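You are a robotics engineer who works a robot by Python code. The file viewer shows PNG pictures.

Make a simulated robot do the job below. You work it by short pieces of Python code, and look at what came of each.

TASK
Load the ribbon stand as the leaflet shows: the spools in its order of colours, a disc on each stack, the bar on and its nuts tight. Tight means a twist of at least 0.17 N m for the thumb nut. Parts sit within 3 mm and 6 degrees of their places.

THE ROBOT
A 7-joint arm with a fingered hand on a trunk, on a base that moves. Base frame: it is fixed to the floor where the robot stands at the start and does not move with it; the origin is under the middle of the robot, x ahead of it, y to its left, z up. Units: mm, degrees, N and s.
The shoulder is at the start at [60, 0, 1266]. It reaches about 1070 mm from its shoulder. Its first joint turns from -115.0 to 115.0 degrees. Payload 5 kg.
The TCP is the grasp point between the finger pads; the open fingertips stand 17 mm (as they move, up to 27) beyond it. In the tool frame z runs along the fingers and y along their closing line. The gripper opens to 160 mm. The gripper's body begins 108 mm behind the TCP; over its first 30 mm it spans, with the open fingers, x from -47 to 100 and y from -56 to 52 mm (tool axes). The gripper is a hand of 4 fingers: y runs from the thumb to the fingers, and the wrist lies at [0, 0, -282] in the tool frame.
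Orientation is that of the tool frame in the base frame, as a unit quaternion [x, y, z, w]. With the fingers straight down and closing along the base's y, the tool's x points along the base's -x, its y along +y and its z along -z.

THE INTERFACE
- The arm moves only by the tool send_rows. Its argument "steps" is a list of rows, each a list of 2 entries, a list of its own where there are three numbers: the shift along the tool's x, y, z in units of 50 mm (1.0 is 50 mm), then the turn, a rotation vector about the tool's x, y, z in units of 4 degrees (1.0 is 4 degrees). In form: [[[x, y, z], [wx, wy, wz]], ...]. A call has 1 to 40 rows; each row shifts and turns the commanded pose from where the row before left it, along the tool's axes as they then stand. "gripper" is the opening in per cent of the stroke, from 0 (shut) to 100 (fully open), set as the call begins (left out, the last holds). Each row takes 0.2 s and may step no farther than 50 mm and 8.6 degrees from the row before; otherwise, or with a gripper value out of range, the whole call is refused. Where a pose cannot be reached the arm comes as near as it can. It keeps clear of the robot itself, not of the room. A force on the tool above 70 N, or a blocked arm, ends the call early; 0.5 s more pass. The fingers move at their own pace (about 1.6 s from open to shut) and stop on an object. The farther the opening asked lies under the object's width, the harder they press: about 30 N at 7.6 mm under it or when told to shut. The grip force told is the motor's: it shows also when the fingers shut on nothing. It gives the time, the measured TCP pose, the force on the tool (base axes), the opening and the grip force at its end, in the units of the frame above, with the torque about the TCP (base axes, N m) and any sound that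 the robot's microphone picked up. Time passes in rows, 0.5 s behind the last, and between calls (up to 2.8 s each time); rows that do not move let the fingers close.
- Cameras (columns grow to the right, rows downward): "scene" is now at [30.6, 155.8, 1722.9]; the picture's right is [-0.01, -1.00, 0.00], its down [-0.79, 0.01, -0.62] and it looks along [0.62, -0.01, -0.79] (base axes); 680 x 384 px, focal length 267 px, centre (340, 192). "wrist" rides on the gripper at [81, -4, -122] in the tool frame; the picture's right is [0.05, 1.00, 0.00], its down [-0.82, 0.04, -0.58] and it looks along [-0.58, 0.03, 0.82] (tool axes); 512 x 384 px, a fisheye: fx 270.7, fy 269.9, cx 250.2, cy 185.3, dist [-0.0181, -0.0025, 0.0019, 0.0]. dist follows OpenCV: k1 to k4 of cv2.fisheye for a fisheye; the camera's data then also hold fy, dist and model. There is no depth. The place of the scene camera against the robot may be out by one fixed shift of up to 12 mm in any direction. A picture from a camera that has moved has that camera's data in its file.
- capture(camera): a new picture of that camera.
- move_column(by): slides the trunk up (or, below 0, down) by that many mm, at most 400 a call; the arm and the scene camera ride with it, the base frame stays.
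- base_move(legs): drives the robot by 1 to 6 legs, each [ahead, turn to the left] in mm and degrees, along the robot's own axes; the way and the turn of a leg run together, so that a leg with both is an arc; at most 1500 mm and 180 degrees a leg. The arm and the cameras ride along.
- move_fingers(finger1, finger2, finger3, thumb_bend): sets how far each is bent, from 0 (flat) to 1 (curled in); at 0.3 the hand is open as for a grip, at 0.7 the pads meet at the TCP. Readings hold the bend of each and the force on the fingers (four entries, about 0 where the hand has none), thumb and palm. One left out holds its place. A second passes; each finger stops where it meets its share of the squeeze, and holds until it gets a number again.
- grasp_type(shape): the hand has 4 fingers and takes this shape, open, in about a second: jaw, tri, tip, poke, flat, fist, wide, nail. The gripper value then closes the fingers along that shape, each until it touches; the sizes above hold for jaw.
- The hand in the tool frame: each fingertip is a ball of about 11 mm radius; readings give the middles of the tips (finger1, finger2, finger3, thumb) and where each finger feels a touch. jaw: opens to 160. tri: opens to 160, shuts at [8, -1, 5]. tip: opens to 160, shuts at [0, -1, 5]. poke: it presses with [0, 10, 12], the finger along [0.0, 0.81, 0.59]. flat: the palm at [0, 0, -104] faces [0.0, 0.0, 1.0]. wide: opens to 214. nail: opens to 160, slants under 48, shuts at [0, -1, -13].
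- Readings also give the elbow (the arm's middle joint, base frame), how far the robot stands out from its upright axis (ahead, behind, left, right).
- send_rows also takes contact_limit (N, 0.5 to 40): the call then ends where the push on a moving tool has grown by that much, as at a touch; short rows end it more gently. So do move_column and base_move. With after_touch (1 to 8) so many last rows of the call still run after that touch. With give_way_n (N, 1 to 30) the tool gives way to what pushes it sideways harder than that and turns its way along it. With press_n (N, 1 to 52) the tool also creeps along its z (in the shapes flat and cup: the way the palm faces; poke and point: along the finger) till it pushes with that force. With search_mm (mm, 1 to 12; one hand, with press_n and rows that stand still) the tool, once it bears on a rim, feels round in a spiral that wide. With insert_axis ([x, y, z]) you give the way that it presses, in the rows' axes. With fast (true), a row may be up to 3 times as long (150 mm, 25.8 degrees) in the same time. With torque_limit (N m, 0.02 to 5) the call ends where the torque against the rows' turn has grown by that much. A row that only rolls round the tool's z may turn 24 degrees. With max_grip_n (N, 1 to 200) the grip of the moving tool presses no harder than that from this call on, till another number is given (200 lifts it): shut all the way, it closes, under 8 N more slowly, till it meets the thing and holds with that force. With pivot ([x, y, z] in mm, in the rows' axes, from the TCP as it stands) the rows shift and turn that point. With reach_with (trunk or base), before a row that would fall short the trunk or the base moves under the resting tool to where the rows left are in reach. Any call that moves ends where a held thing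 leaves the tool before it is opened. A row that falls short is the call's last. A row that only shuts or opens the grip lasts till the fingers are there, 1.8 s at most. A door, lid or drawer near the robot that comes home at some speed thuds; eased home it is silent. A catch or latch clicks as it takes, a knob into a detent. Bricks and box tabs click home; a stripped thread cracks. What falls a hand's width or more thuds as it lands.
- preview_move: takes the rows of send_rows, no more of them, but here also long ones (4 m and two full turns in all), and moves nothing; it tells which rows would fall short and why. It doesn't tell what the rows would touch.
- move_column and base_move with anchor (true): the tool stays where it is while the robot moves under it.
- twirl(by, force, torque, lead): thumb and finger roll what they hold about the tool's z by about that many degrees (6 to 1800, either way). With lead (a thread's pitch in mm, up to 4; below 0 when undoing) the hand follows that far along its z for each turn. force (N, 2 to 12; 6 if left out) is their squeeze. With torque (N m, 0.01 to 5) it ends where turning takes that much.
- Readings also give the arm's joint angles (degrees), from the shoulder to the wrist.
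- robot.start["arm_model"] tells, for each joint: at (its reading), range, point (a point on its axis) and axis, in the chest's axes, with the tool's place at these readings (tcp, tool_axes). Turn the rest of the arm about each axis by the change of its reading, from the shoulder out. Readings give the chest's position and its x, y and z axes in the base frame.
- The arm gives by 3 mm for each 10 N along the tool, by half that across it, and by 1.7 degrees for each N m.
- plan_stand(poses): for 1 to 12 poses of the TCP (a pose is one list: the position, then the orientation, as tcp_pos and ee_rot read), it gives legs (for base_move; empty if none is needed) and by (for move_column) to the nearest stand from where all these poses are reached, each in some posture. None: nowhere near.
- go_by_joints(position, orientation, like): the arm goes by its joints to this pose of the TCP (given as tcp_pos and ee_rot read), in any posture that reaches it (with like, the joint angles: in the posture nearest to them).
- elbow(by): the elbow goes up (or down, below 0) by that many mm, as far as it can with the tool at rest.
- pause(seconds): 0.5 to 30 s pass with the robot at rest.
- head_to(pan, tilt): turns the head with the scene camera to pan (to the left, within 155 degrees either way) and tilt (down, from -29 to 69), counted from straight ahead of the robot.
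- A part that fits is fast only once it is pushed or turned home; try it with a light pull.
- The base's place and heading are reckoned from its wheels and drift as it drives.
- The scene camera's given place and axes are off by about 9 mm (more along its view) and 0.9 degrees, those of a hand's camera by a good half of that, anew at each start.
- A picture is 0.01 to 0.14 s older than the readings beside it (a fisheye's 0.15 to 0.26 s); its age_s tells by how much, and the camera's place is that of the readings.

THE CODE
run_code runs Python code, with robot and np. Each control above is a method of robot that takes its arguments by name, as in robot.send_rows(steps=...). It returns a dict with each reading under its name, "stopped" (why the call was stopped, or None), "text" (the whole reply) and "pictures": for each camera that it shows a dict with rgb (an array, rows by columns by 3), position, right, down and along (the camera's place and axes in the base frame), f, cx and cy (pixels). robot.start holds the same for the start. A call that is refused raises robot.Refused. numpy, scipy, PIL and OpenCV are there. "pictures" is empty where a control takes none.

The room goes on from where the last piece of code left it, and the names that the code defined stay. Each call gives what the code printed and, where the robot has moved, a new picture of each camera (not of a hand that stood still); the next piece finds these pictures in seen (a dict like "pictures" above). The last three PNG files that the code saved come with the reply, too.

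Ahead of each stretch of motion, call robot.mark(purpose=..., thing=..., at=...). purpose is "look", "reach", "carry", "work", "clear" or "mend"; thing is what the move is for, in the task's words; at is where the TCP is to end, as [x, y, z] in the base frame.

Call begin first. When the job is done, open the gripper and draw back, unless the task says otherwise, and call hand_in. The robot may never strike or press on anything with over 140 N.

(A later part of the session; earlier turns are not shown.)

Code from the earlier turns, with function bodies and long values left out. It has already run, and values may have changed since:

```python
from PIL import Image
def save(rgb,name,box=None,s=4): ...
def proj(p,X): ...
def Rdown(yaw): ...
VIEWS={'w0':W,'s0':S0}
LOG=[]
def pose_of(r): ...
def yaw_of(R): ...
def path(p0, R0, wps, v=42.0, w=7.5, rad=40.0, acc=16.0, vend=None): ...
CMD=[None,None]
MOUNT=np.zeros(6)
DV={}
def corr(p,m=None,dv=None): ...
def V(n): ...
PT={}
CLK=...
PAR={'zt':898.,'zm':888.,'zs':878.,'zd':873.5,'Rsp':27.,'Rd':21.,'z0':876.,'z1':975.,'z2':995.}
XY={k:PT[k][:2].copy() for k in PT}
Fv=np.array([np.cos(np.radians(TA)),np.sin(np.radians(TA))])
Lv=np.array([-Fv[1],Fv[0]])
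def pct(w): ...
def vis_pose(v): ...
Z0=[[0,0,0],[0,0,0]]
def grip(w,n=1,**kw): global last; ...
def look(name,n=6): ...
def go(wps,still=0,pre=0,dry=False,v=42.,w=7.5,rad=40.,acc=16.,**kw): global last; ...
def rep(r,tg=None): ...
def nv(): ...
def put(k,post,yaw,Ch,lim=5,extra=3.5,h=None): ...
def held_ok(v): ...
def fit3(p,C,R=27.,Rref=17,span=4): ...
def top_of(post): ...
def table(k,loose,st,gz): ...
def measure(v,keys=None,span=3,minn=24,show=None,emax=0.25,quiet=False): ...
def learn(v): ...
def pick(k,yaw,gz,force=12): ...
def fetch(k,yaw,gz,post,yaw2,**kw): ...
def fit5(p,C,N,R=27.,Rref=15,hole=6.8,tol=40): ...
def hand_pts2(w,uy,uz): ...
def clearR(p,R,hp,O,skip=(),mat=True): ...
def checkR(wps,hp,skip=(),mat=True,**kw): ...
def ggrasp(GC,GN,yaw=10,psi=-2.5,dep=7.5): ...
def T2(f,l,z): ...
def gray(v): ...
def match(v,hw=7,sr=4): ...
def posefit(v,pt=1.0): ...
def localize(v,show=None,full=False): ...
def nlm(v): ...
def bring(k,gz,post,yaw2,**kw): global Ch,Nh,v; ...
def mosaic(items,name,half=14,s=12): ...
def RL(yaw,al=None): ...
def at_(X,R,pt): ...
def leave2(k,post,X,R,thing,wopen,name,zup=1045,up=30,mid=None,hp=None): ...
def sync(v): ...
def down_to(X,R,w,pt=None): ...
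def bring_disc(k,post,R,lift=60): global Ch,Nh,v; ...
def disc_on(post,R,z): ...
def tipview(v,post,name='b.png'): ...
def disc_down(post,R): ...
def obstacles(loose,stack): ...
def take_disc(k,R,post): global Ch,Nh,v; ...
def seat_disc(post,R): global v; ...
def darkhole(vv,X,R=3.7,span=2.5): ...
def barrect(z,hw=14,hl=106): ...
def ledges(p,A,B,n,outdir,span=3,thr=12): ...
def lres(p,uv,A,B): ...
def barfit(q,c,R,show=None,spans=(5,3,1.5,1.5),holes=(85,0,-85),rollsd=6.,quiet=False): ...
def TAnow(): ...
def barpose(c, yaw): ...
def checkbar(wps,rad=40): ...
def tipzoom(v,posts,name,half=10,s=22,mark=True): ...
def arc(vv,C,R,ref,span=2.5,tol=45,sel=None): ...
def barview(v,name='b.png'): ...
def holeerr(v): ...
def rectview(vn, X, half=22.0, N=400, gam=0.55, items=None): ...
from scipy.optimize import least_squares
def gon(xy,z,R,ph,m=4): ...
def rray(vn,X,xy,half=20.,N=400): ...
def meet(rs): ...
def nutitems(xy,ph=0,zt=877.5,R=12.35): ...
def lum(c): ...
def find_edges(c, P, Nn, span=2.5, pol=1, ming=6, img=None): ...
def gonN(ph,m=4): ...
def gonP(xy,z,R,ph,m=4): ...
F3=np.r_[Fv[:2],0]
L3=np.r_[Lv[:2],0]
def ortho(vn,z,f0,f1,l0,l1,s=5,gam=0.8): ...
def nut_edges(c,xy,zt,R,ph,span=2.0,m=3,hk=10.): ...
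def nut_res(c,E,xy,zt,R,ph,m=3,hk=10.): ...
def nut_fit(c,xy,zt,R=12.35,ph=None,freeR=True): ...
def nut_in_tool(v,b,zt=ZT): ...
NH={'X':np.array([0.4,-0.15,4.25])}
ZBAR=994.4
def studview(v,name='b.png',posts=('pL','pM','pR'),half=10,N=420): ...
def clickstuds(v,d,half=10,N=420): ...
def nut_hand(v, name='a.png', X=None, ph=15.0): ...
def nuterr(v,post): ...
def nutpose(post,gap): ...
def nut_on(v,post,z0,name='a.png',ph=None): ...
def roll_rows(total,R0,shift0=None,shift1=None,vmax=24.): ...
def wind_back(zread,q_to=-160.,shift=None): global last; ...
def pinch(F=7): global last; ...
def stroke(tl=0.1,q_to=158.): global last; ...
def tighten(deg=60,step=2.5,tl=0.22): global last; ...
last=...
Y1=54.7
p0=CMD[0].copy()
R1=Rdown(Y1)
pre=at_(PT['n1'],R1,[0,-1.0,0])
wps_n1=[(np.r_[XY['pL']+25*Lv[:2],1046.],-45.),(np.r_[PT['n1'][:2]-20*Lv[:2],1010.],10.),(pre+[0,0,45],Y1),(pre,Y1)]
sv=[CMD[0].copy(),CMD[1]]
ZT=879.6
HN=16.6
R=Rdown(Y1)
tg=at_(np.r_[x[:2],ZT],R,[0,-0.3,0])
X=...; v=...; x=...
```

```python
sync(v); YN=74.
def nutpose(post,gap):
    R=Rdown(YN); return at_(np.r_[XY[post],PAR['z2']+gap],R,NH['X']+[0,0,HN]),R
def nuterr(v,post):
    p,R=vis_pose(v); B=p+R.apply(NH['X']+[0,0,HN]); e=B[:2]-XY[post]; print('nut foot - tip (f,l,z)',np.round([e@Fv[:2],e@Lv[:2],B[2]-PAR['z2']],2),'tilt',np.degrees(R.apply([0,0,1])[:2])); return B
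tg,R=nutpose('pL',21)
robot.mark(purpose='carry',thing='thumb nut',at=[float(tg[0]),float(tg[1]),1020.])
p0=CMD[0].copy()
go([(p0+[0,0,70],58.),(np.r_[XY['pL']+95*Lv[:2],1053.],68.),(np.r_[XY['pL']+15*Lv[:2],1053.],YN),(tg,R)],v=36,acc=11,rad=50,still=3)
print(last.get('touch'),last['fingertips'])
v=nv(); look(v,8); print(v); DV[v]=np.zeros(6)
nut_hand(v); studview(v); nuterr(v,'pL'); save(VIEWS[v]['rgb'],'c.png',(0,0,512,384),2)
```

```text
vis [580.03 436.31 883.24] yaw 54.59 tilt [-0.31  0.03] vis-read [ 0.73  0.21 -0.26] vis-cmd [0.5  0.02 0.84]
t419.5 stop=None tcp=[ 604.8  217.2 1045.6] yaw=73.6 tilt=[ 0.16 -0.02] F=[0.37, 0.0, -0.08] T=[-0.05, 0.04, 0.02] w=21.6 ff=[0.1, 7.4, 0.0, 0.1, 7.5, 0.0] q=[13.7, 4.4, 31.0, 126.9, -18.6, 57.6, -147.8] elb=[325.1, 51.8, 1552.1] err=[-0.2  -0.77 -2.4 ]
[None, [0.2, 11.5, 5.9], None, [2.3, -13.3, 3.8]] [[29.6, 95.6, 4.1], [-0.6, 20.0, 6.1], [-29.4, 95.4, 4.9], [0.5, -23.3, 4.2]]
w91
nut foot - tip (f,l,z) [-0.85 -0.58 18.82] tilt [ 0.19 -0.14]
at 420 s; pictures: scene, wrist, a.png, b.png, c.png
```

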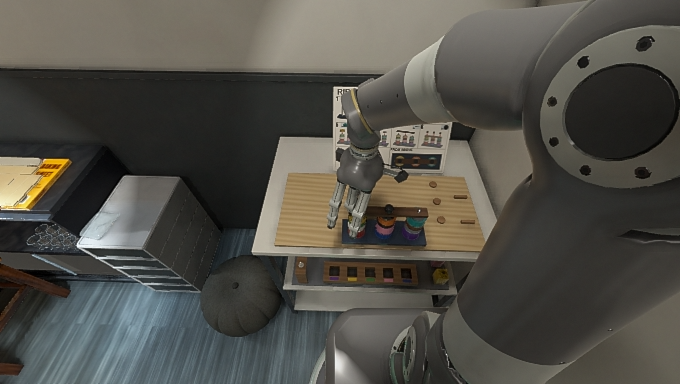

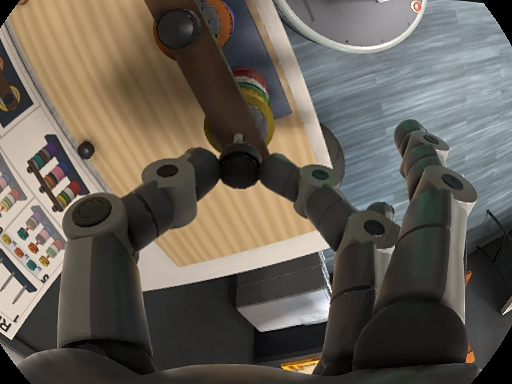

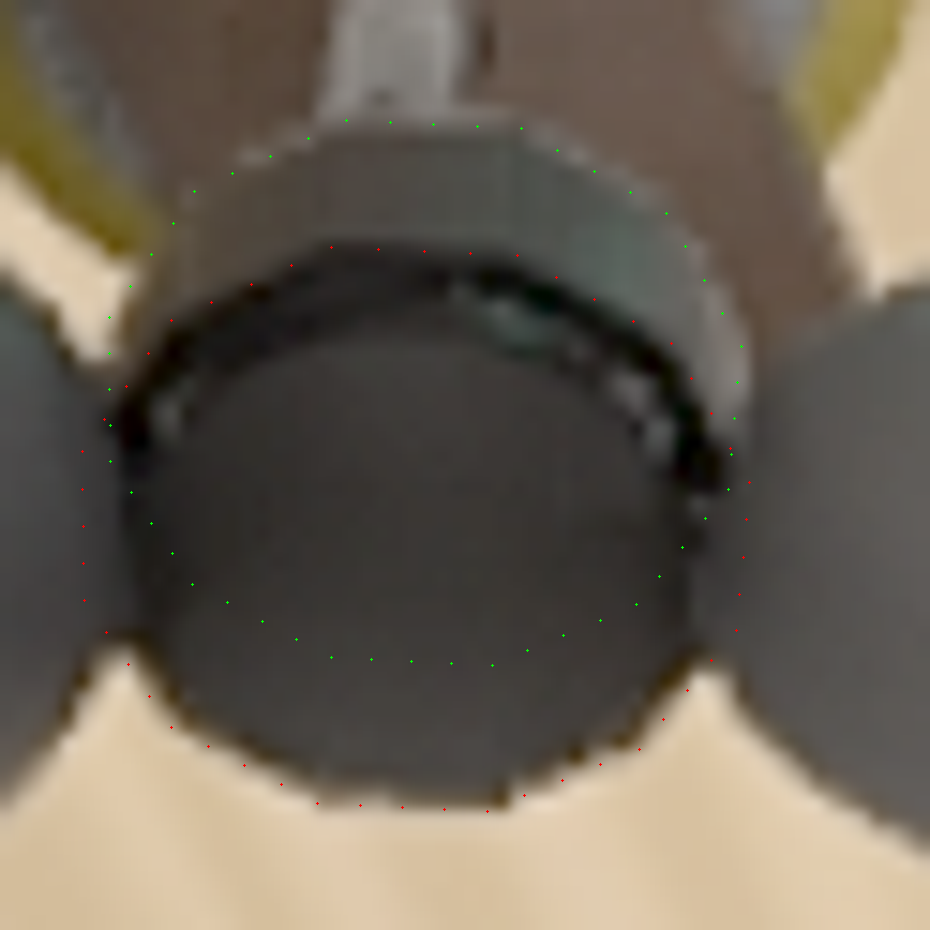

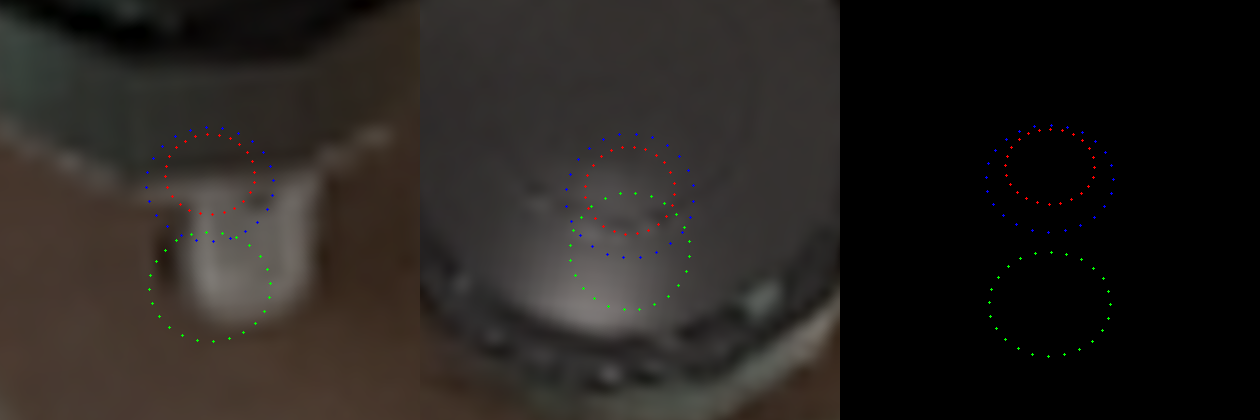

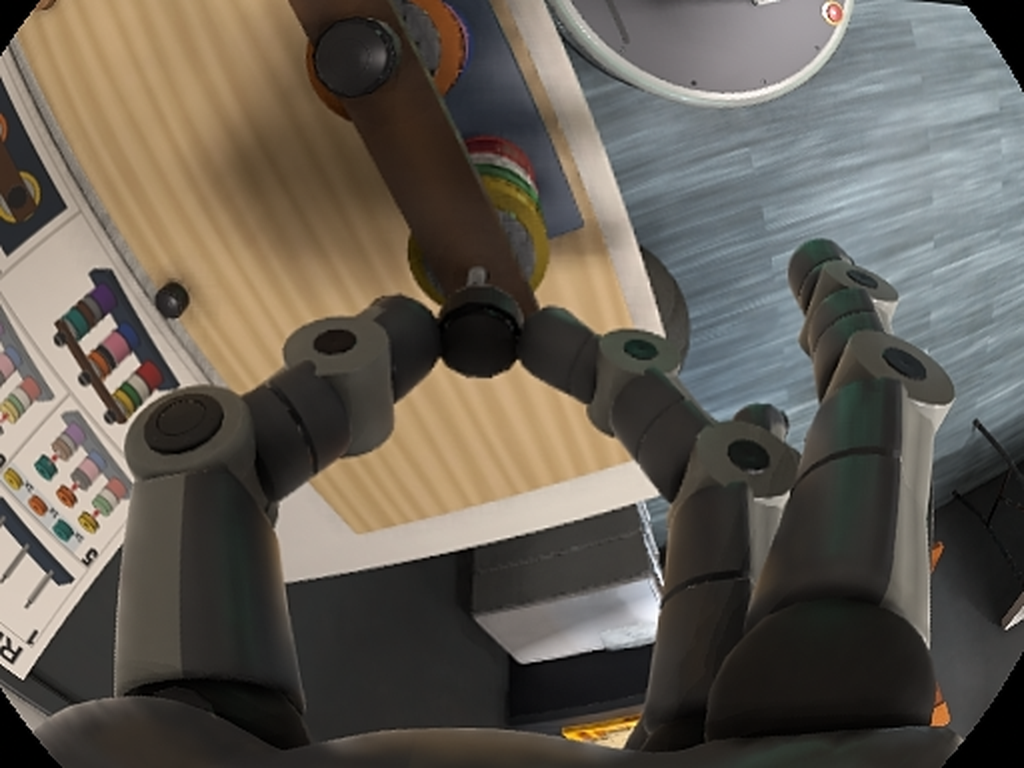

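```python
PAR['z3']=1011.5
def clicknut(v,post='pM',show=None):
    c=V(v); best=None
    for d in ([0,0],[1.5,0],[-1.5,0],[0,1.5],[0,-1.5]):
        e,x,E=nut_fit(c,XY[post]+d,PAR['z3'],R=12.6,freeR=True)
        if len(E)>=14 and abs(x[3]-12.6)<0.4 and (best is None or e<best[0]): best=(e,x,E)
    e,x,E=best
    CLK[v,post,3]=proj(c,np.r_[x[:2],PAR['z3']])[0]; print(post,'nut off',np.round(x[:2]-XY[post],2),'R %.2f e %.2f n %d ph %.1f'%(x[3],e,len(E),x[2]%30))
    if show: Image.fromarray(rectview(v,np.r_[x[:2],1008.],half=18,N=600,gam=.5,items=nutitems(x[:2],x[2],PAR['z3'],12.6))).save(show)
clicknut(v,show='a.png')
clickstuds(v,{'pL':(256,158)}); print(proj(V(v),np.r_[XY['pM'],PAR['z3']])[0]-CLK[v,'pM',3])
studview(v); nuterr(v,'pL')
```

```text
pM nut off [ 1.81 -0.  ] R 12.67 e 0.06 n 20 ph 9.2
DV [-1.88 -0.03  0.01 -0.03  0.03  0.12] {'pL': array([ 0.28, -0.12])}
[-0.2   0.09]
nut foot - tip (f,l,z) [-2.93 -0.27 18.78] tilt [ 0.16 -0.16]
at 420 s; pictures: a.png, b.png
```

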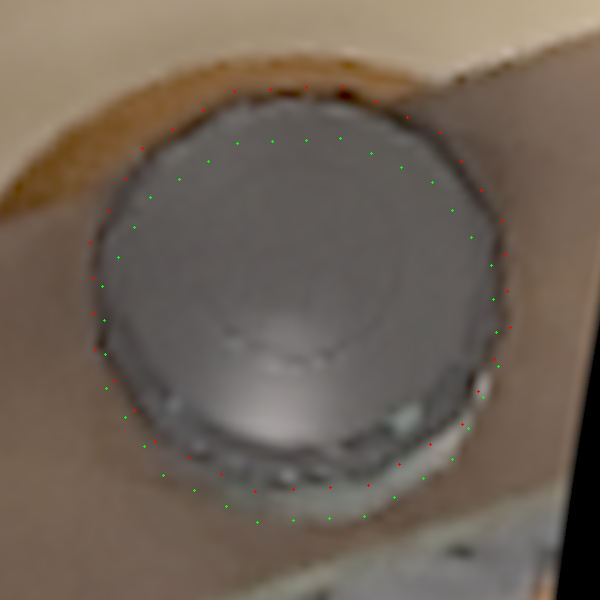

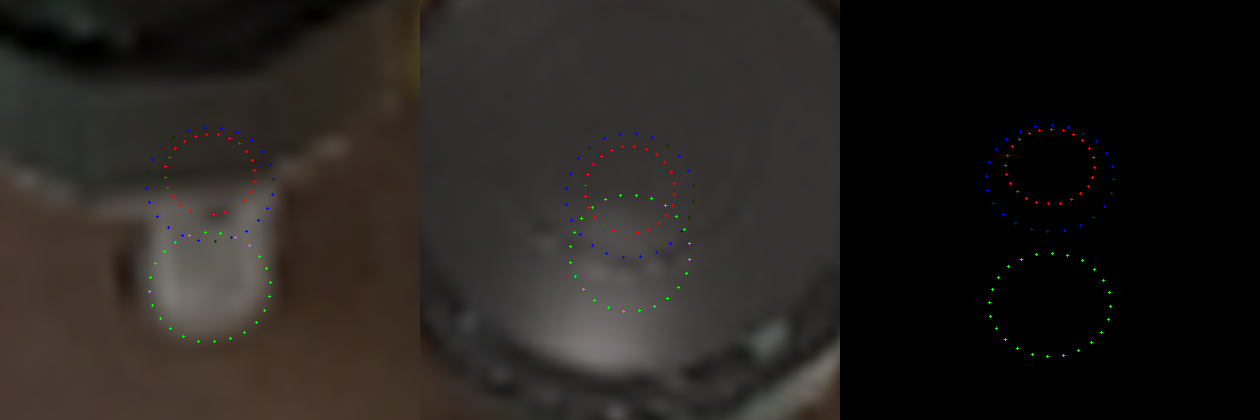

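```python
sync(v)
tg,R=nutpose('pL',2.5)
go([(tg,R)],v=5,acc=3,still=3,contact_limit=2)
vo=v; v=nv(); look(v,8); print(v); DV[v]=DV[vo].copy(); nuterr(v,'pL')
clicknut(v,show='a.png')
def posefit2(v,vo,sz=0.6,sr=0.1):
    cs=[k for k in CLK if k[0]==v]; d0=DV[vo]
    def f(dv):
        c=corr(VIEWS[v],MOUNT,dv)
        return np.concatenate([(dv[:3]-d0[:3])/[1.5,1.5,sz],(dv[3:]-d0[3:])/sr]+[(proj(c,np.r_[XY[k[1]],PAR['z%s'%k[2]]])[0]-CLK[k])/0.3 for k in cs])
    DV[v]=least_squares(f,d0).x; print('DV',DV[v])
posefit2(v,vo); nuterr(v,'pL'); studview(v,posts=('pL',),half=12,N=600)
```

```text
vis [ 602.11  217.28 1045.77] yaw 73.80 tilt [ 0.16 -0.16] vis-read [-2.69  0.08  0.17] vis-cmd [-2.9  -0.69 -2.23]
t421.3 stop=None tcp=[ 607.   217.7 1031.3] yaw=74.0 tilt=[ 0.14 -0.18] F=[-0.08, -0.16, -0.18] T=[-0.02, -0.01, 0.03] w=21.6 ff=[0.0, 7.5, 0.1, 0.1, 7.4, 0.1] q=[13.3, 6.4, 30.9, 127.4, -19.3, 55.0, -146.1] elb=[339.1, 51.1, 1551.0] err=[ 2.   -0.27  1.8 ]
w92
nut foot - tip (f,l,z) [-1.17 -0.01  4.01] tilt [ 0.05 -0.12]
pM nut off [-0.91 -0.4 ] R 12.61 e 0.04 n 21 ph 9.1
DV [-1.01  0.36  0.04 -0.02  0.02  0.12]
nut foot - tip (f,l,z) [-0.22  0.24  4.06] tilt [ 0.06 -0.12]
at 421 s; pictures: scene, wrist, a.png, b.png
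```

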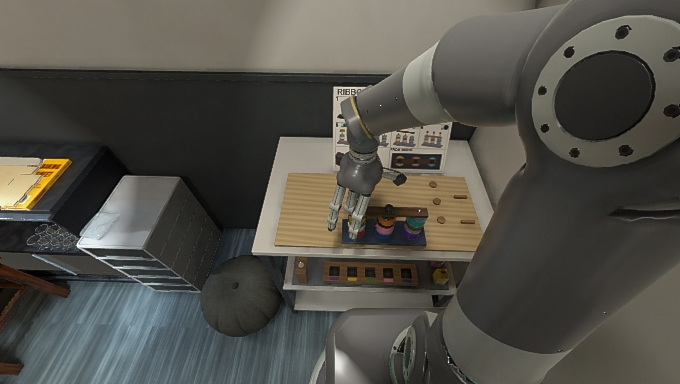

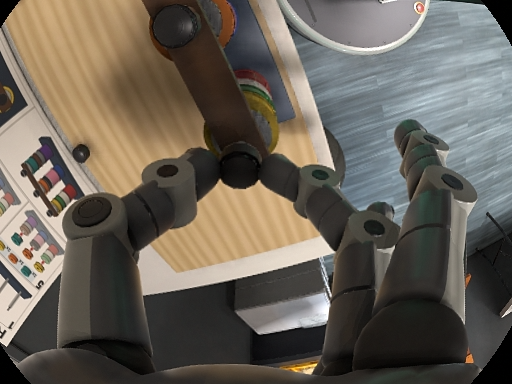

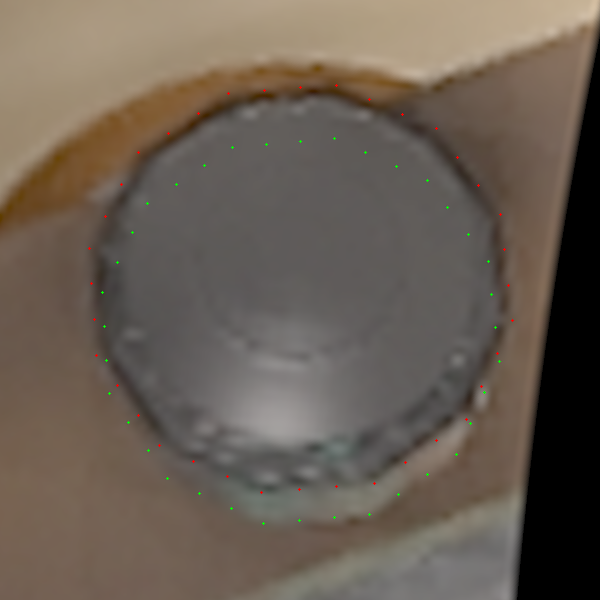

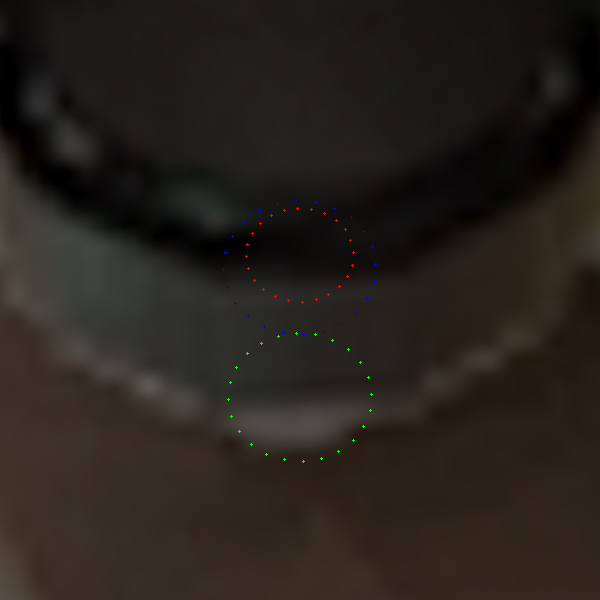

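```python
sync(v)
t1,R=nutpose('pL',1.0); t2,R=nutpose('pL',-11)
go([(t1,R),(t2,R)],v=1.5,acc=1.5,rad=0.3,still=2,contact_limit=2.5)
print(last.get('touch'))
if pose_of(last)[0][2]<1023:
    robot.mark(purpose='work',thing='thumb nut',at=[606.6,217.1,1014.5])
    last=robot.send_rows(steps=[Z0]*4,press_n=2.5); LOG.append(last); rep(last); print(last.get('touch'))
vo=v; v=nv(); look(v,8); print(v); DV[v]=DV[vo].copy(); clicknut(v); posefit2(v,vo); nuterr(v,'pL'); nut_hand(v); nut_on(v,'pL',1015.4,name='b.png')
```

```text
vis [ 604.72  218.2  1031.05] yaw 74.21 tilt [ 0.06 -0.12] vis-read [-2.28  0.5  -0.25] vis-cmd [-0.28  0.23  1.55]
t423.8 stop=stopped in row 10: the force on the tool changed by as much  tcp=[ 606.8  218.3 1019.5] yaw=73.9 tilt=[-0.02  0.41] F=[-0.3, -0.2, 0.7] T=[-0.06, 0.01, 0.01] w=21.5 ff=[0.1, 7.9, 0.0, 0.0, 8.0, 0.1] q=[13.3, 7.9, 30.7, 128.1, -19.1, 52.5, -145.1] elb=[348.8, 51.7, 1550.7] err=[1.8  0.33 3.5 ]
[None, [0.7, 11.6, 6.1], None, [1.5, -12.9, 4.2]]
t424.7 stop=None tcp=[ 606.9  218.1 1019. ] yaw=74.0 tilt=[-0.02  0.41] F=[-0.22, 1.09, 1.28] T=[-0.01, 0.0, -0.02] w=21.6 ff=[0.0, 8.8, 0.1, 0.0, 7.8, 0.0] q=[13.3, 7.9, 30.6, 128.1, -19.0, 52.4, -145.2] elb=[347.3, 50.9, 1549.5]
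[None, [0.5, 11.5, 5.7], None, [0.3, -12.5, 4.4]]
w93
pM nut off [ 0.21 -0.34] R 12.64 e 0.11 n 16 ph 8.1
DV [-1.21  0.69  0.03 -0.02  0.02  0.12]
nut foot - tip (f,l,z) [ 0.36  0.24 -8.7 ] tilt [-0.06  0.23]
pL knob top z 1015.68 side off [-0.4   0.12] ph 25.5 e 0.28 n 18
at 425 s; pictures: scene, wrist, a.png, b.png
```

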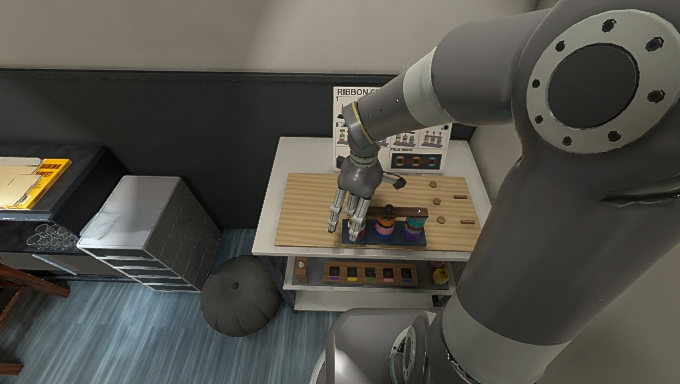

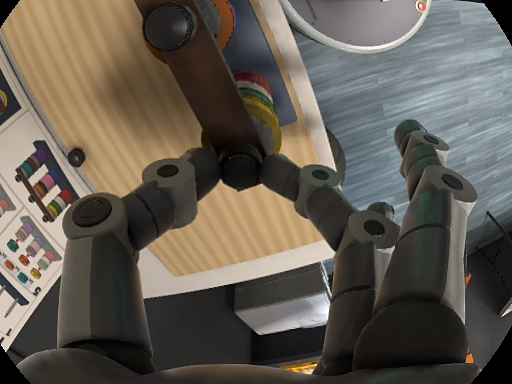

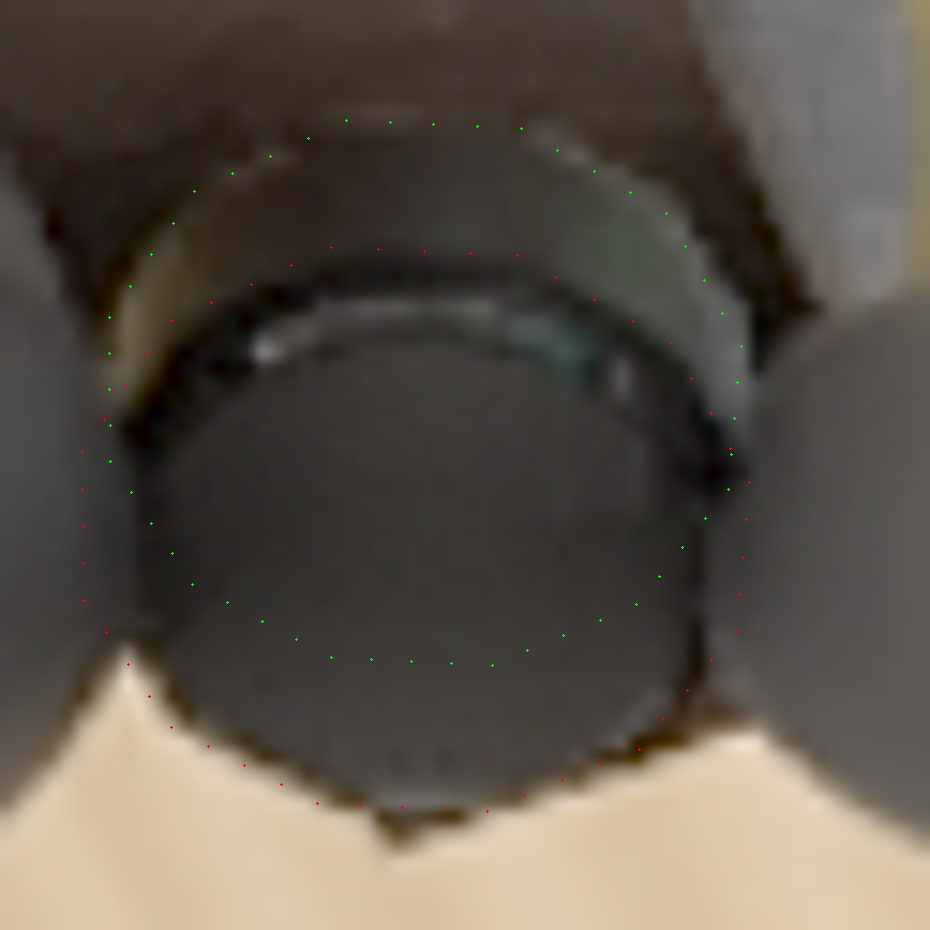

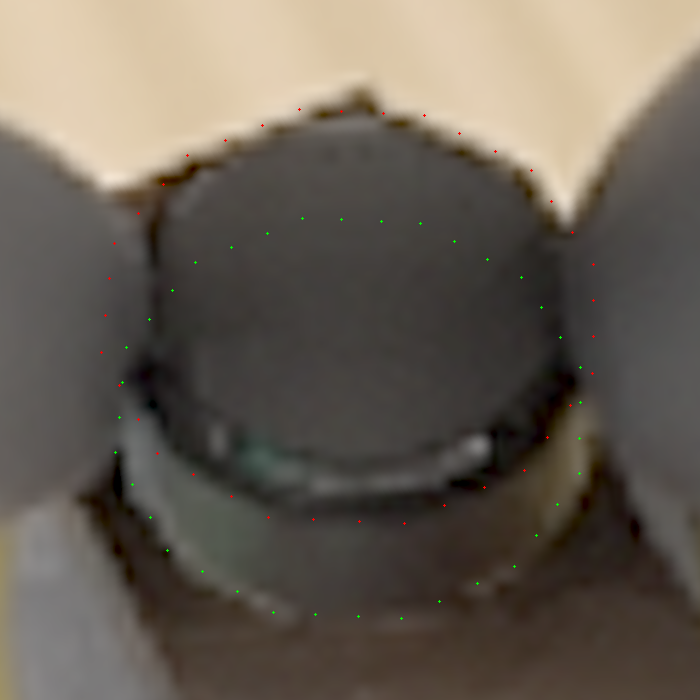

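```python
last=robot.move_fingers(finger1=0,finger3=0); LOG.append(last); print(last['bend'],last['fingertips'],last['finger forces'],last['mean force'])
full=max(last['bend'][0],last['bend'][2])<0.15
R=pose_of(last)[1]
tot=(158-last['joint angles'][6]) if full else 205.
rows=roll_rows(tot,R)
try:
    last=robot.send_rows(steps=rows,give_way_n=2,press_n=2,torque_limit=0.1,pivot=[0.3,-1.5,0])
except robot.Refused as e:
    print('refused',e)
    last=robot.send_rows(steps=rows,give_way_n=1.5,press_n=2,torque_limit=0.1)
LOG.append(last); rep(last); print(tot,last.get('touch'),last['bend'],last['stopped'])
vo=v; v=nv(); look(v,6); print(v); DV[v]=np.zeros(6); nut_hand(v)
```

```text
[0.15, 0.65, 0.15, 0.64] [[30.3, 110.4, -2.3], [-0.6, 20.0, 6.1], [-29.7, 109.6, -2.7], [-0.3, -22.8, 4.0]] [0.1, 8.7, 0.0, 0.0, 8.2, 0.0] [-0.52, 1.28, 3.32]
t429.3 stop=None tcp=[ 607.3  216.9 1018.1] yaw=-131.3 tilt=[0.16 0.2 ] F=[-2.1, 2.1, 1.0] T=[-0.02, 0.02, 0.01] w=123.5 ff=[0.0, 7.1, 0.0, 0.1, 10.1, 0.0] q=[-6.2, 7.0, 9.9, 128.2, -15.2, 52.2, 56.4] elb=[338.0, 65.0, 1552.5]
205.0 [None, [0.6, 12.6, 5.9], None, [-0.3, -12.8, 3.6]] [0.13, 0.65, 0.13, 0.64] None
w94
at 429 s; pictures: scene, wrist, a.png
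```

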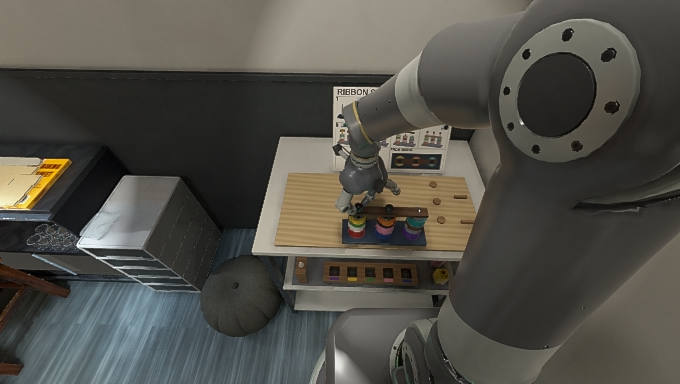

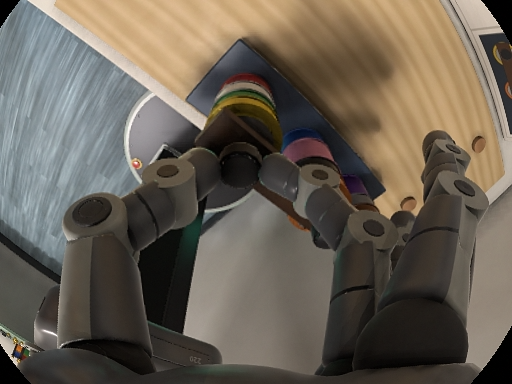

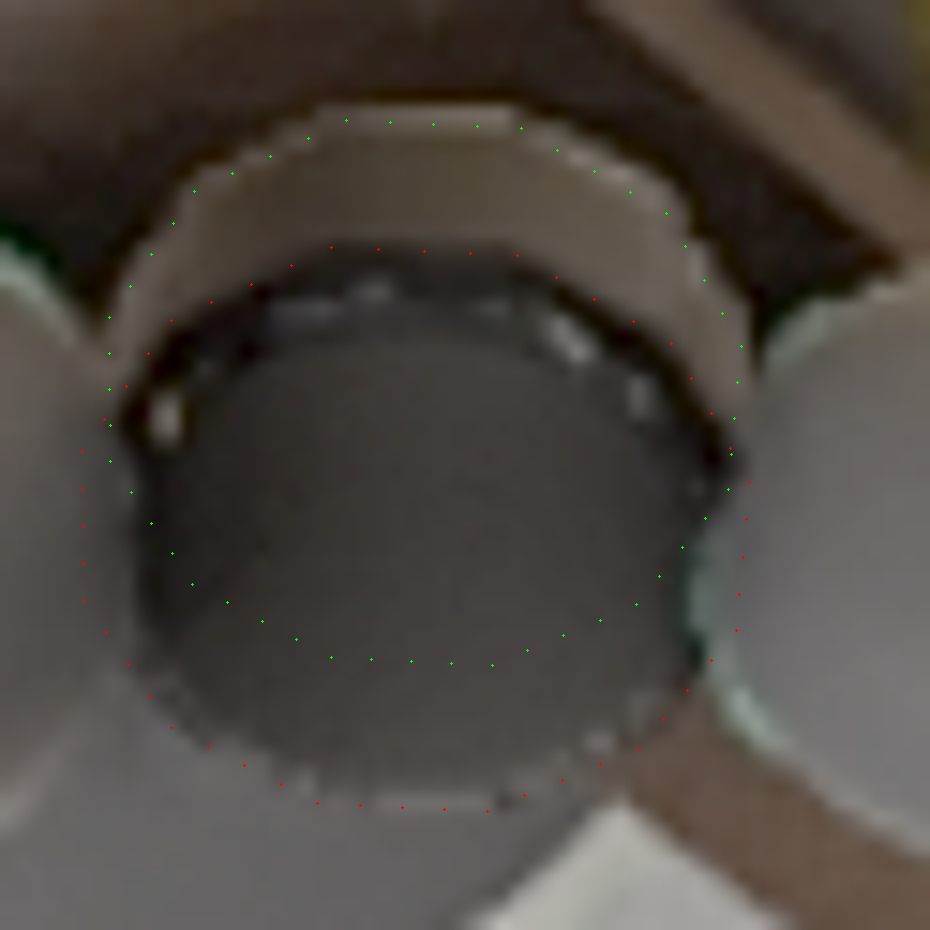

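```python
R=pose_of(last)[1]
last=robot.send_rows(steps=roll_rows(159-last['joint angles'][6],R),give_way_n=1.5,press_n=1.5,torque_limit=0.1,pivot=[0.3,-1.3,0]); LOG.append(last); rep(last); print(last.get('touch'),last['stopped'])
if not last['stopped']:
    p,R=pose_of(last)
    sh=R.apply([0.3,-1.3,0])
    tot=-159-last['joint angles'][6]
    last=robot.send_rows(steps=[Z0]+roll_rows(tot,R,shift0=np.r_[sh[:2],1015.8-p[2]])+[Z0]*2,gripper=pct(30)); LOG.append(last); rep(last)
    vo=v; v=nv(); look(v,6); print(v); DV[v]=DV['w93'].copy(); clicknut(v); posefit2(v,'w93'); nut_on(v,'pL',1014.8,name='b.png')
    p,R=vis_pose(v); print(p,'stud axis in tool',R.inv().apply(np.r_[XY['pL'],1009.]-p))
```

```text
t431.3 stop=None tcp=[ 606.   217.7 1018.9] yaw=126.2 tilt=[-0.1   0.05] F=[2.9, 3.2, 1.4] T=[0.03, 0.0, 0.04] w=123.5 ff=[0.1, 7.0, 0.1, 0.0, 10.3, 0.0] q=[-15.0, 6.9, 1.0, 128.2, -13.8, 52.3, 157.9] elb=[337.5, 76.5, 1549.4]
[None, [1.0, 12.1, 6.6], None, [0.0, -13.2, 3.8]] None
t436.0 stop=None tcp=[ 606.5  218.9 1012.8] yaw=83.5 tilt=[-0.31  0.18] F=[0.1, 0.04, 0.04] T=[-0.02, -0.01, 0.0] w=28.9 ff=[0.1, 0.0, 0.1, 0.1, 0.0, 0.0] q=[11.6, 8.6, 29.0, 128.1, -19.3, 52.0, -154.1] elb=[351.4, 53.1, 1548.3]
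w95
Traceback (most recent call last):
  File "code137", line 8, in <module>
    vo=v; v=nv(); look(v,6); print(v); DV[v]=DV['w93'].copy(); clicknut(v); posefit2(v,'w93'); nut_on(v,'pL',1014.8,name='b.png')
                                                               ~~~~~~~~^^^
  File "code133", line 7, in clicknut
    e,x,E=best
    ^^^^^
TypeError: cannot unpack non-iterable NoneType object
at 436 s; pictures: scene, wrist
```

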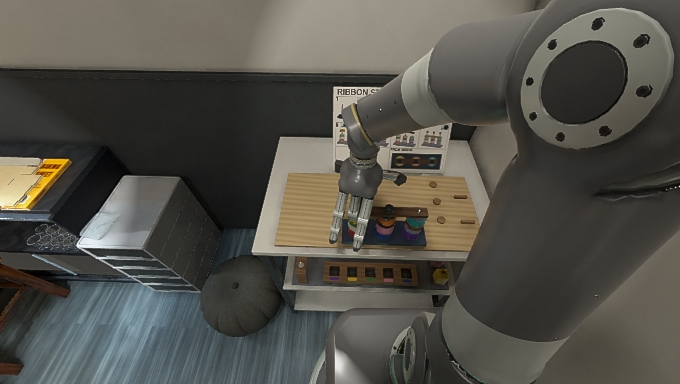

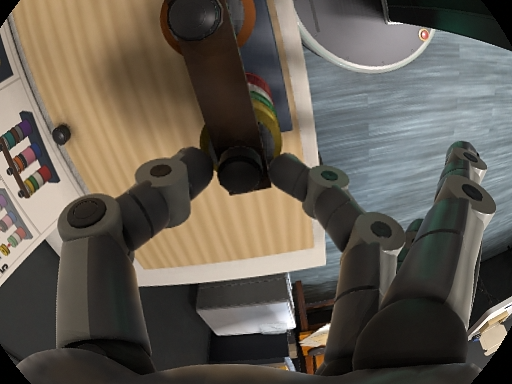

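```python
c=V(v)
for d in ([0,0],[1.5,0],[-1.5,0],[0,1.5],[0,-1.5]):
    e,x,E=nut_fit(c,XY['pM']+d,PAR['z3'],R=12.62,ph=9.,freeR=False); print(np.round(x[:2]-XY['pM'],2),x[2:],e,len(E))
CLK[v,'pM',3]=proj(c,np.r_[x[:2],PAR['z3']])[0]
posefit2(v,'w93'); nut_on(v,'pL',1014.8,name='b.png')
Image.fromarray(rectview(v,np.r_[XY['pM'],1008.],half=18,N=600,gam=.5,items=nutitems(XY['pM'],9,PAR['z3'],12.6))).save('a.png')
p,R=vis_pose(v); print(p,'stud axis in tool',R.inv().apply(np.r_[XY['pL'],1009.]-p))
```

```text
[0.19 1.28] [ 7.37 12.62] 0.061115295682374615 12
[0.21 1.27] [ 7.87 12.62] 0.09123046961550545 13
[0.5  1.08] [-3.53 12.62] 0.38331641807744005 14
[0.2  1.25] [ 7.93 12.62] 0.060773615658868005 12
[0.23 1.26] [ 7.68 12.62] 0.024279417651002173 12
DV [-1.43 -0.54  0.03 -0.03  0.02  0.12]
pL knob top z 1015.32 side off [-0.28  0.03] ph 27.0 e 0.32 n 21
[ 605.3   217.99 1013.62] stud axis in tool [ 0.73 -1.4   4.62]
at 436 s; pictures: b.png, a.png
```

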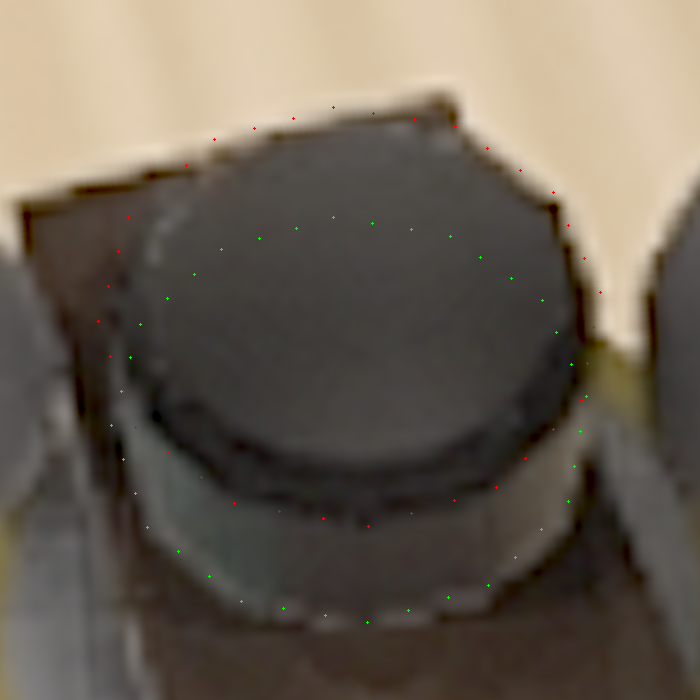

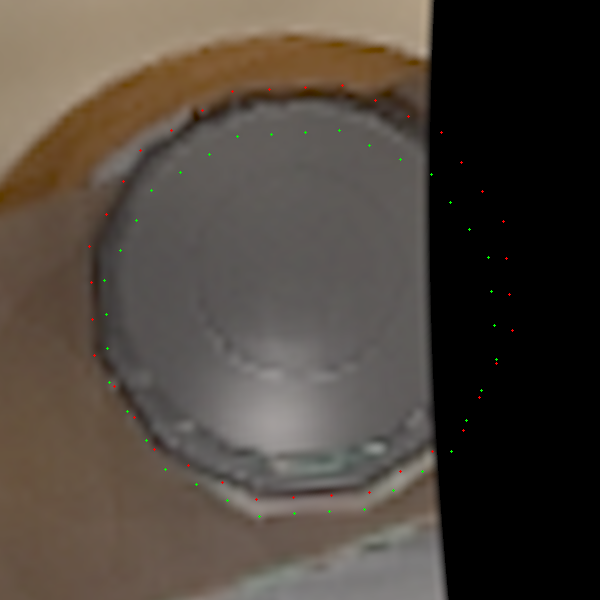

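```python
def pinch(F=7,shift=None):
    global last
    rows=[Z0]
    if shift is not None: rows=[[[float(x) for x in pose_of(last)[1].inv().apply(shift)/50],[0,0,0]],Z0]
    last=robot.send_rows(steps=rows,gripper=0,max_grip_n=F); LOG.append(last)
    last=robot.move_fingers(finger1=0,finger3=0); LOG.append(last)
    print('pinch',last['tcp_pos'],last['finger forces'],last.get('touch'),last['bend'],last['mean force'],last['wrist_torque'])
    ff=last['finger forces']; t=last.get('touch')
    return ff[1]>3 and ff[4]>3 and max(last['bend'][0],last['bend'][2])<0.16 and t[1][2]<10 and t[3][2]<10
def wind_back(zread,q_to=-159.,dead=1.2,still=0):
    global last
    p,R=pose_of(last); dz=zread-p[2]; dz=0 if abs(dz)<dead else dz*0.7
    last=robot.send_rows(steps=[Z0]+roll_rows(q_to-last['joint angles'][6],R,shift0=np.array([0,0,dz]))+[Z0]*still,gripper=pct(30)); LOG.append(last); rep(last)
R=pose_of(last)[1]
last=robot.send_rows(steps=[[[0.2/50,-0.5/50,-1.9/50],[0,0,0]]]); LOG.append(last); rep(last)
for i in range(3):
    if not pinch(): print('bad pinch'); break
    if stroke(): break
    wind_back(1015.,still=2 if i==2 else 0)
vo=v; v=nv(); look(v,6); print(v); DV[v]=DV[vo].copy(); nut_hand(v)
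```

```text
t436.7 stop=None tcp=[ 607.5  218.7 1016.5] yaw=83.3 tilt=[-0.15  0.17] F=[0.0, 0.1, -0.1] T=[0.01, 0.01, -0.01] w=28.9 ff=[0.0, 0.0, 0.0, 0.0, 0.0, 0.0] q=[11.7, 8.3, 29.0, 127.9, -19.2, 52.5, -154.5] elb=[351.7, 52.6, 1549.1]
pinch [608.6, 218.3, 1016.8] [0.0, 6.9, 0.0, 0.0, 6.2, 0.1] [None, [-0.3, 11.3, 6.5], None, [0.6, -12.8, 4.2]] [0.01, 0.65, 0.12, 0.65] [-0.49, 0.2, -0.09] [0.02, -0.01, 0.0]
t443.4 stop=None tcp=[ 608.5  218.  1016.4] yaw=128.3 tilt=[-0.1   0.05] F=[-0.4, 0.2, -0.2] T=[-0.01, 0.01, 0.0] w=136.1 ff=[0.0, 6.9, 0.0, 0.1, 6.4, 0.0] q=[-17.1, 7.3, -1.3, 128.1, -13.3, 52.0, 155.3] elb=[337.1, 75.5, 1550.4]
[None, [0.4, 12.1, 7.8], None, [0.0, -13.5, 4.1]] None
t448.0 stop=None tcp=[ 606.8  219.2 1015. ] yaw=83.1 tilt=[0. 0.] F=[-0.1, -0.1, 0.7] T=[0.0, 0.0, -0.01] w=28.7 ff=[0.1, 0.0, 0.0, 0.0, 0.1, 0.1] q=[9.3, 8.4, 26.7, 128.0, -19.0, 52.1, -154.2] elb=[349.6, 57.7, 1549.0]
pinch [606.5, 219.3, 1014.7] [0.0, 7.4, 0.1, 0.0, 5.8, 0.0] [None, [-0.2, 11.7, 7.2], None, [0.7, -13.8, 4.2]] [0.08, 0.65, 0.08, 0.64] [-1.27, 0.21, -0.15] [-0.01, 0.02, -0.04]
t455.2 stop=None tcp=[ 606.3  218.7 1014.6] yaw=128.9 tilt=[0. 0.] F=[-2.8, -1.5, -0.2] T=[-0.01, 0.02, 0.03] w=131.2 ff=[0.0, 7.7, 0.0, 0.1, 4.7, 0.1] q=[-18.8, 7.5, -3.1, 128.1, -13.0, 51.8, 154.7] elb=[340.5, 79.1, 1549.6]
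[None, [-0.4, 11.6, 6.6], None, [0.0, -12.6, 4.4]] None
t459.7 stop=None tcp=[ 607.7  218.3 1016.1] yaw=83.5 tilt=[-0.14  0.33] F=[-0.3, -0.3, 0.3] T=[0.0, 0.0, -0.01] w=30.5 ff=[0.0, 0.0, 0.0, 0.1, 0.0, 0.1] q=[7.8, 8.2, 24.7, 128.1, -18.0, 51.9, -155.5] elb=[351.1, 58.2, 1548.2]
pinch [607.4, 218.4, 1015.9] [0.0, 7.1, 0.0, 0.1, 5.3, 0.0] [None, [-0.7, 13.4, 6.6], None, [-0.6, -11.8, 4.4]] [0.04, 0.65, 0.1, 0.65] [-1.71, 0.09, -0.07] [-0.01, 0.01, 0.02]
t466.9 stop=None tcp=[ 607.4  218.  1014. ] yaw=127.8 tilt=[0.05 0.1 ] F=[-0.9, -0.4, 0.2] T=[-0.01, 0.02, 0.01] w=131.4 ff=[0.0, 6.8, 0.0, 0.0, 5.6, 0.0] q=[-20.3, 7.4, -4.7, 128.2, -12.4, 51.6, 155.4] elb=[337.2, 77.5, 1546.8]
[None, [0.1, 11.9, 6.1], None, [-0.2, -12.8, 3.4]] None
t471.5 stop=None tcp=[ 607.9  218.  1014.2] yaw=82.6 tilt=[0. 0.] F=[0.36, 0.25, 0.16] T=[-0.02, -0.01, 0.02] w=28.7 ff=[0.0, 0.0, 0.0, 0.0, 0.1, 0.0] q=[6.8, 8.2, 23.9, 128.0, -18.4, 52.0, -154.0] elb=[351.0, 58.6, 1548.1]
w96
at 472 s; pictures: scene, wrist, a.png
```

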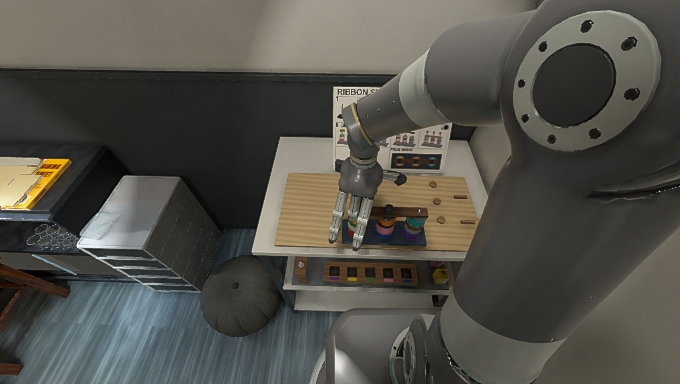

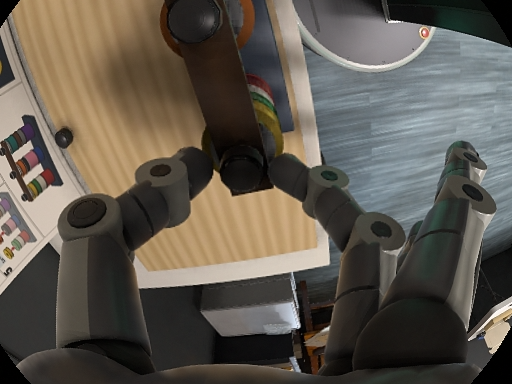

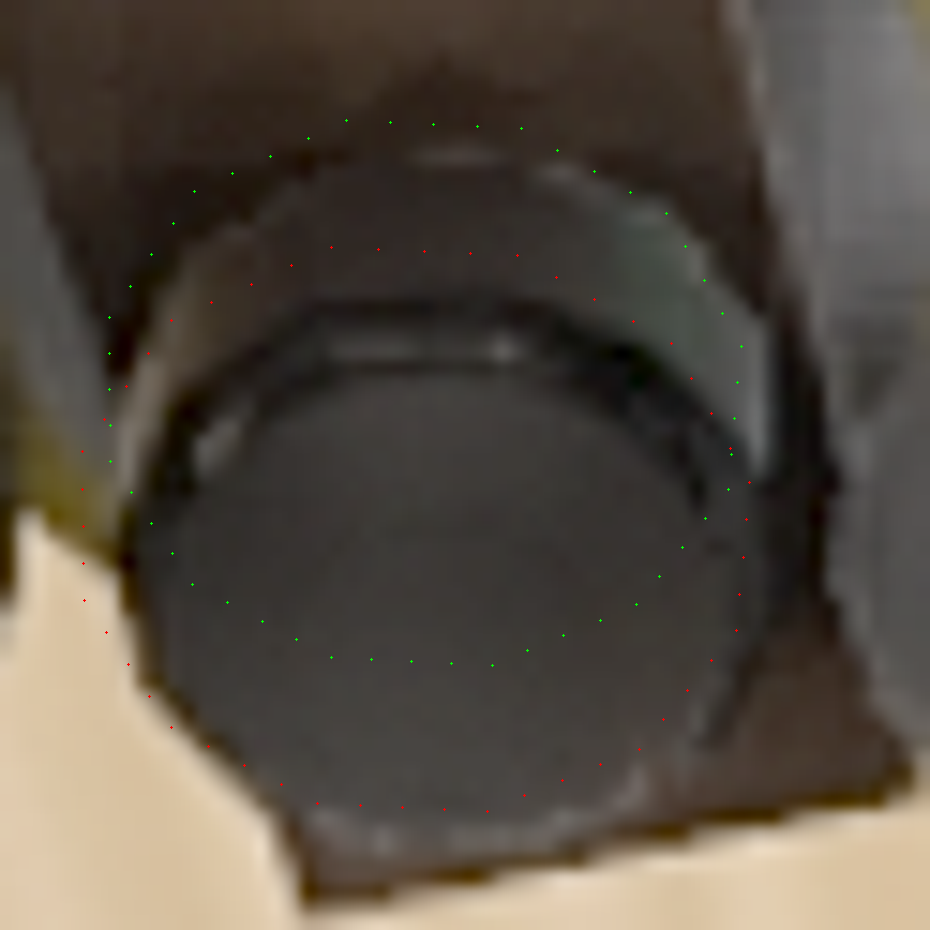

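```python
c=V(v)
e,x,E=nut_fit(c,XY['pM'],PAR['z3'],R=12.62,ph=8.,freeR=False); print(np.round(x[:2]-XY['pM'],2),x[2:],e,len(E))
CLK[v,'pM',3]=proj(c,np.r_[x[:2],PAR['z3']])[0]
posefit2(v,'w95'); nut_on(v,'pL',1012.3,name='b.png')
p,R=vis_pose(v); print(p,'stud axis in tool',R.inv().apply(np.r_[XY['pL'],1009.]-p))
ims=[rectview(a,np.r_[XY['pL'],1006.],half=22,N=560,gam=.45,items=nutitems(XY['pL'],10,1014.8,12.6)+[(np.array([np.r_[XY['pL']+24*Lv[:2]+s*Fv[:2],ZBAR] for s in np.arange(-14,15,2.)]),(0,0,255))]) for a in('w95',v)]
Image.fromarray(np.hstack(ims)).save('c.png')
```

```text
[0.37 0.07] [ 6.95 12.62] 0.05063461006497125 10
DV [-1.79 -0.6   0.02 -0.03  0.03  0.12]
pL knob top z 1014.12 side off [-0.43  0.06] ph 26.6 e 0.16 n 12
[ 606.3   216.85 1014.02] stud axis in tool [-0.31 -0.26  5.02]
at 472 s; pictures: b.png, c.png
```

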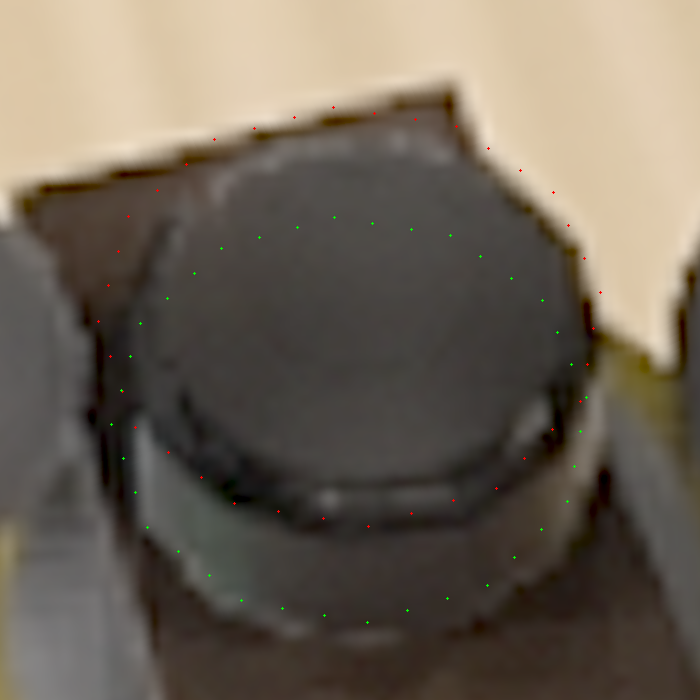

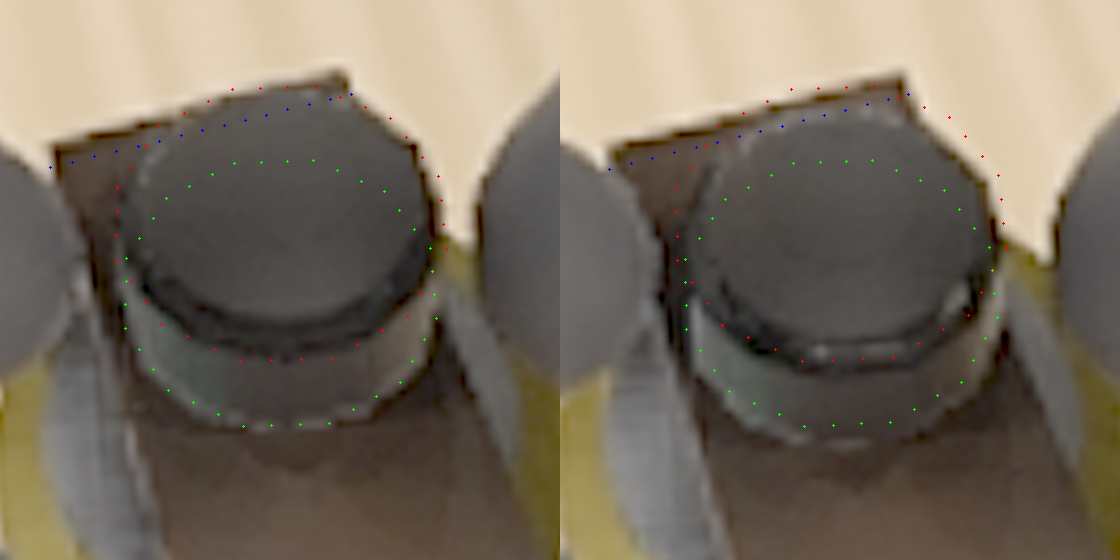

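```python
if pinch(20):
    n=int((157-last['joint angles'][6])/8)
    last=robot.send_rows(steps=[[[0,0,0],[0,0,2.]]]*n,give_way_n=3,torque_limit=0.12); LOG.append(last); rep(last); print(last.get('touch'),last['bend'],last['stopped'])
vo=v; v=nv(); look(v,6); print(v); DV[v]=np.zeros(6); nut_hand(v)
```

```text
pinch [607.9, 218.1, 1013.8] [0.0, 18.6, 0.1, 0.0, 18.0, 0.0] [None, [0.0, 12.2, 6.1], None, [0.1, -12.0, 4.1]] [0.07, 0.65, 0.05, 0.65] [-0.43, -0.43, 0.3] [0.01, 0.06, 0.03]
t482.8 stop=stopped in row 35: the torque grew by the amount asked; the  tcp=[ 608.4  217.4 1013.8] yaw=172.2 tilt=[ 0.11 -0.01] F=[-0.2, -1.3, -0.6] T=[-0.04, -0.02, 0.05] w=128.7 ff=[0.0, 19.9, 0.1, 0.0, 18.4, 0.1] q=[-16.8, 7.6, -1.0, 128.1, -13.4, 51.5, 112.0] elb=[339.1, 76.5, 1550.5]
[None, [0.5, 12.4, 6.7], None, [-1.9, -12.4, 3.4]] [0.07, 0.65, 0.05, 0.65] stopped in row 35: the torque grew by the amount asked; the commanded pose is now the measured one
w97
at 483 s; pictures: scene, wrist, a.png
```

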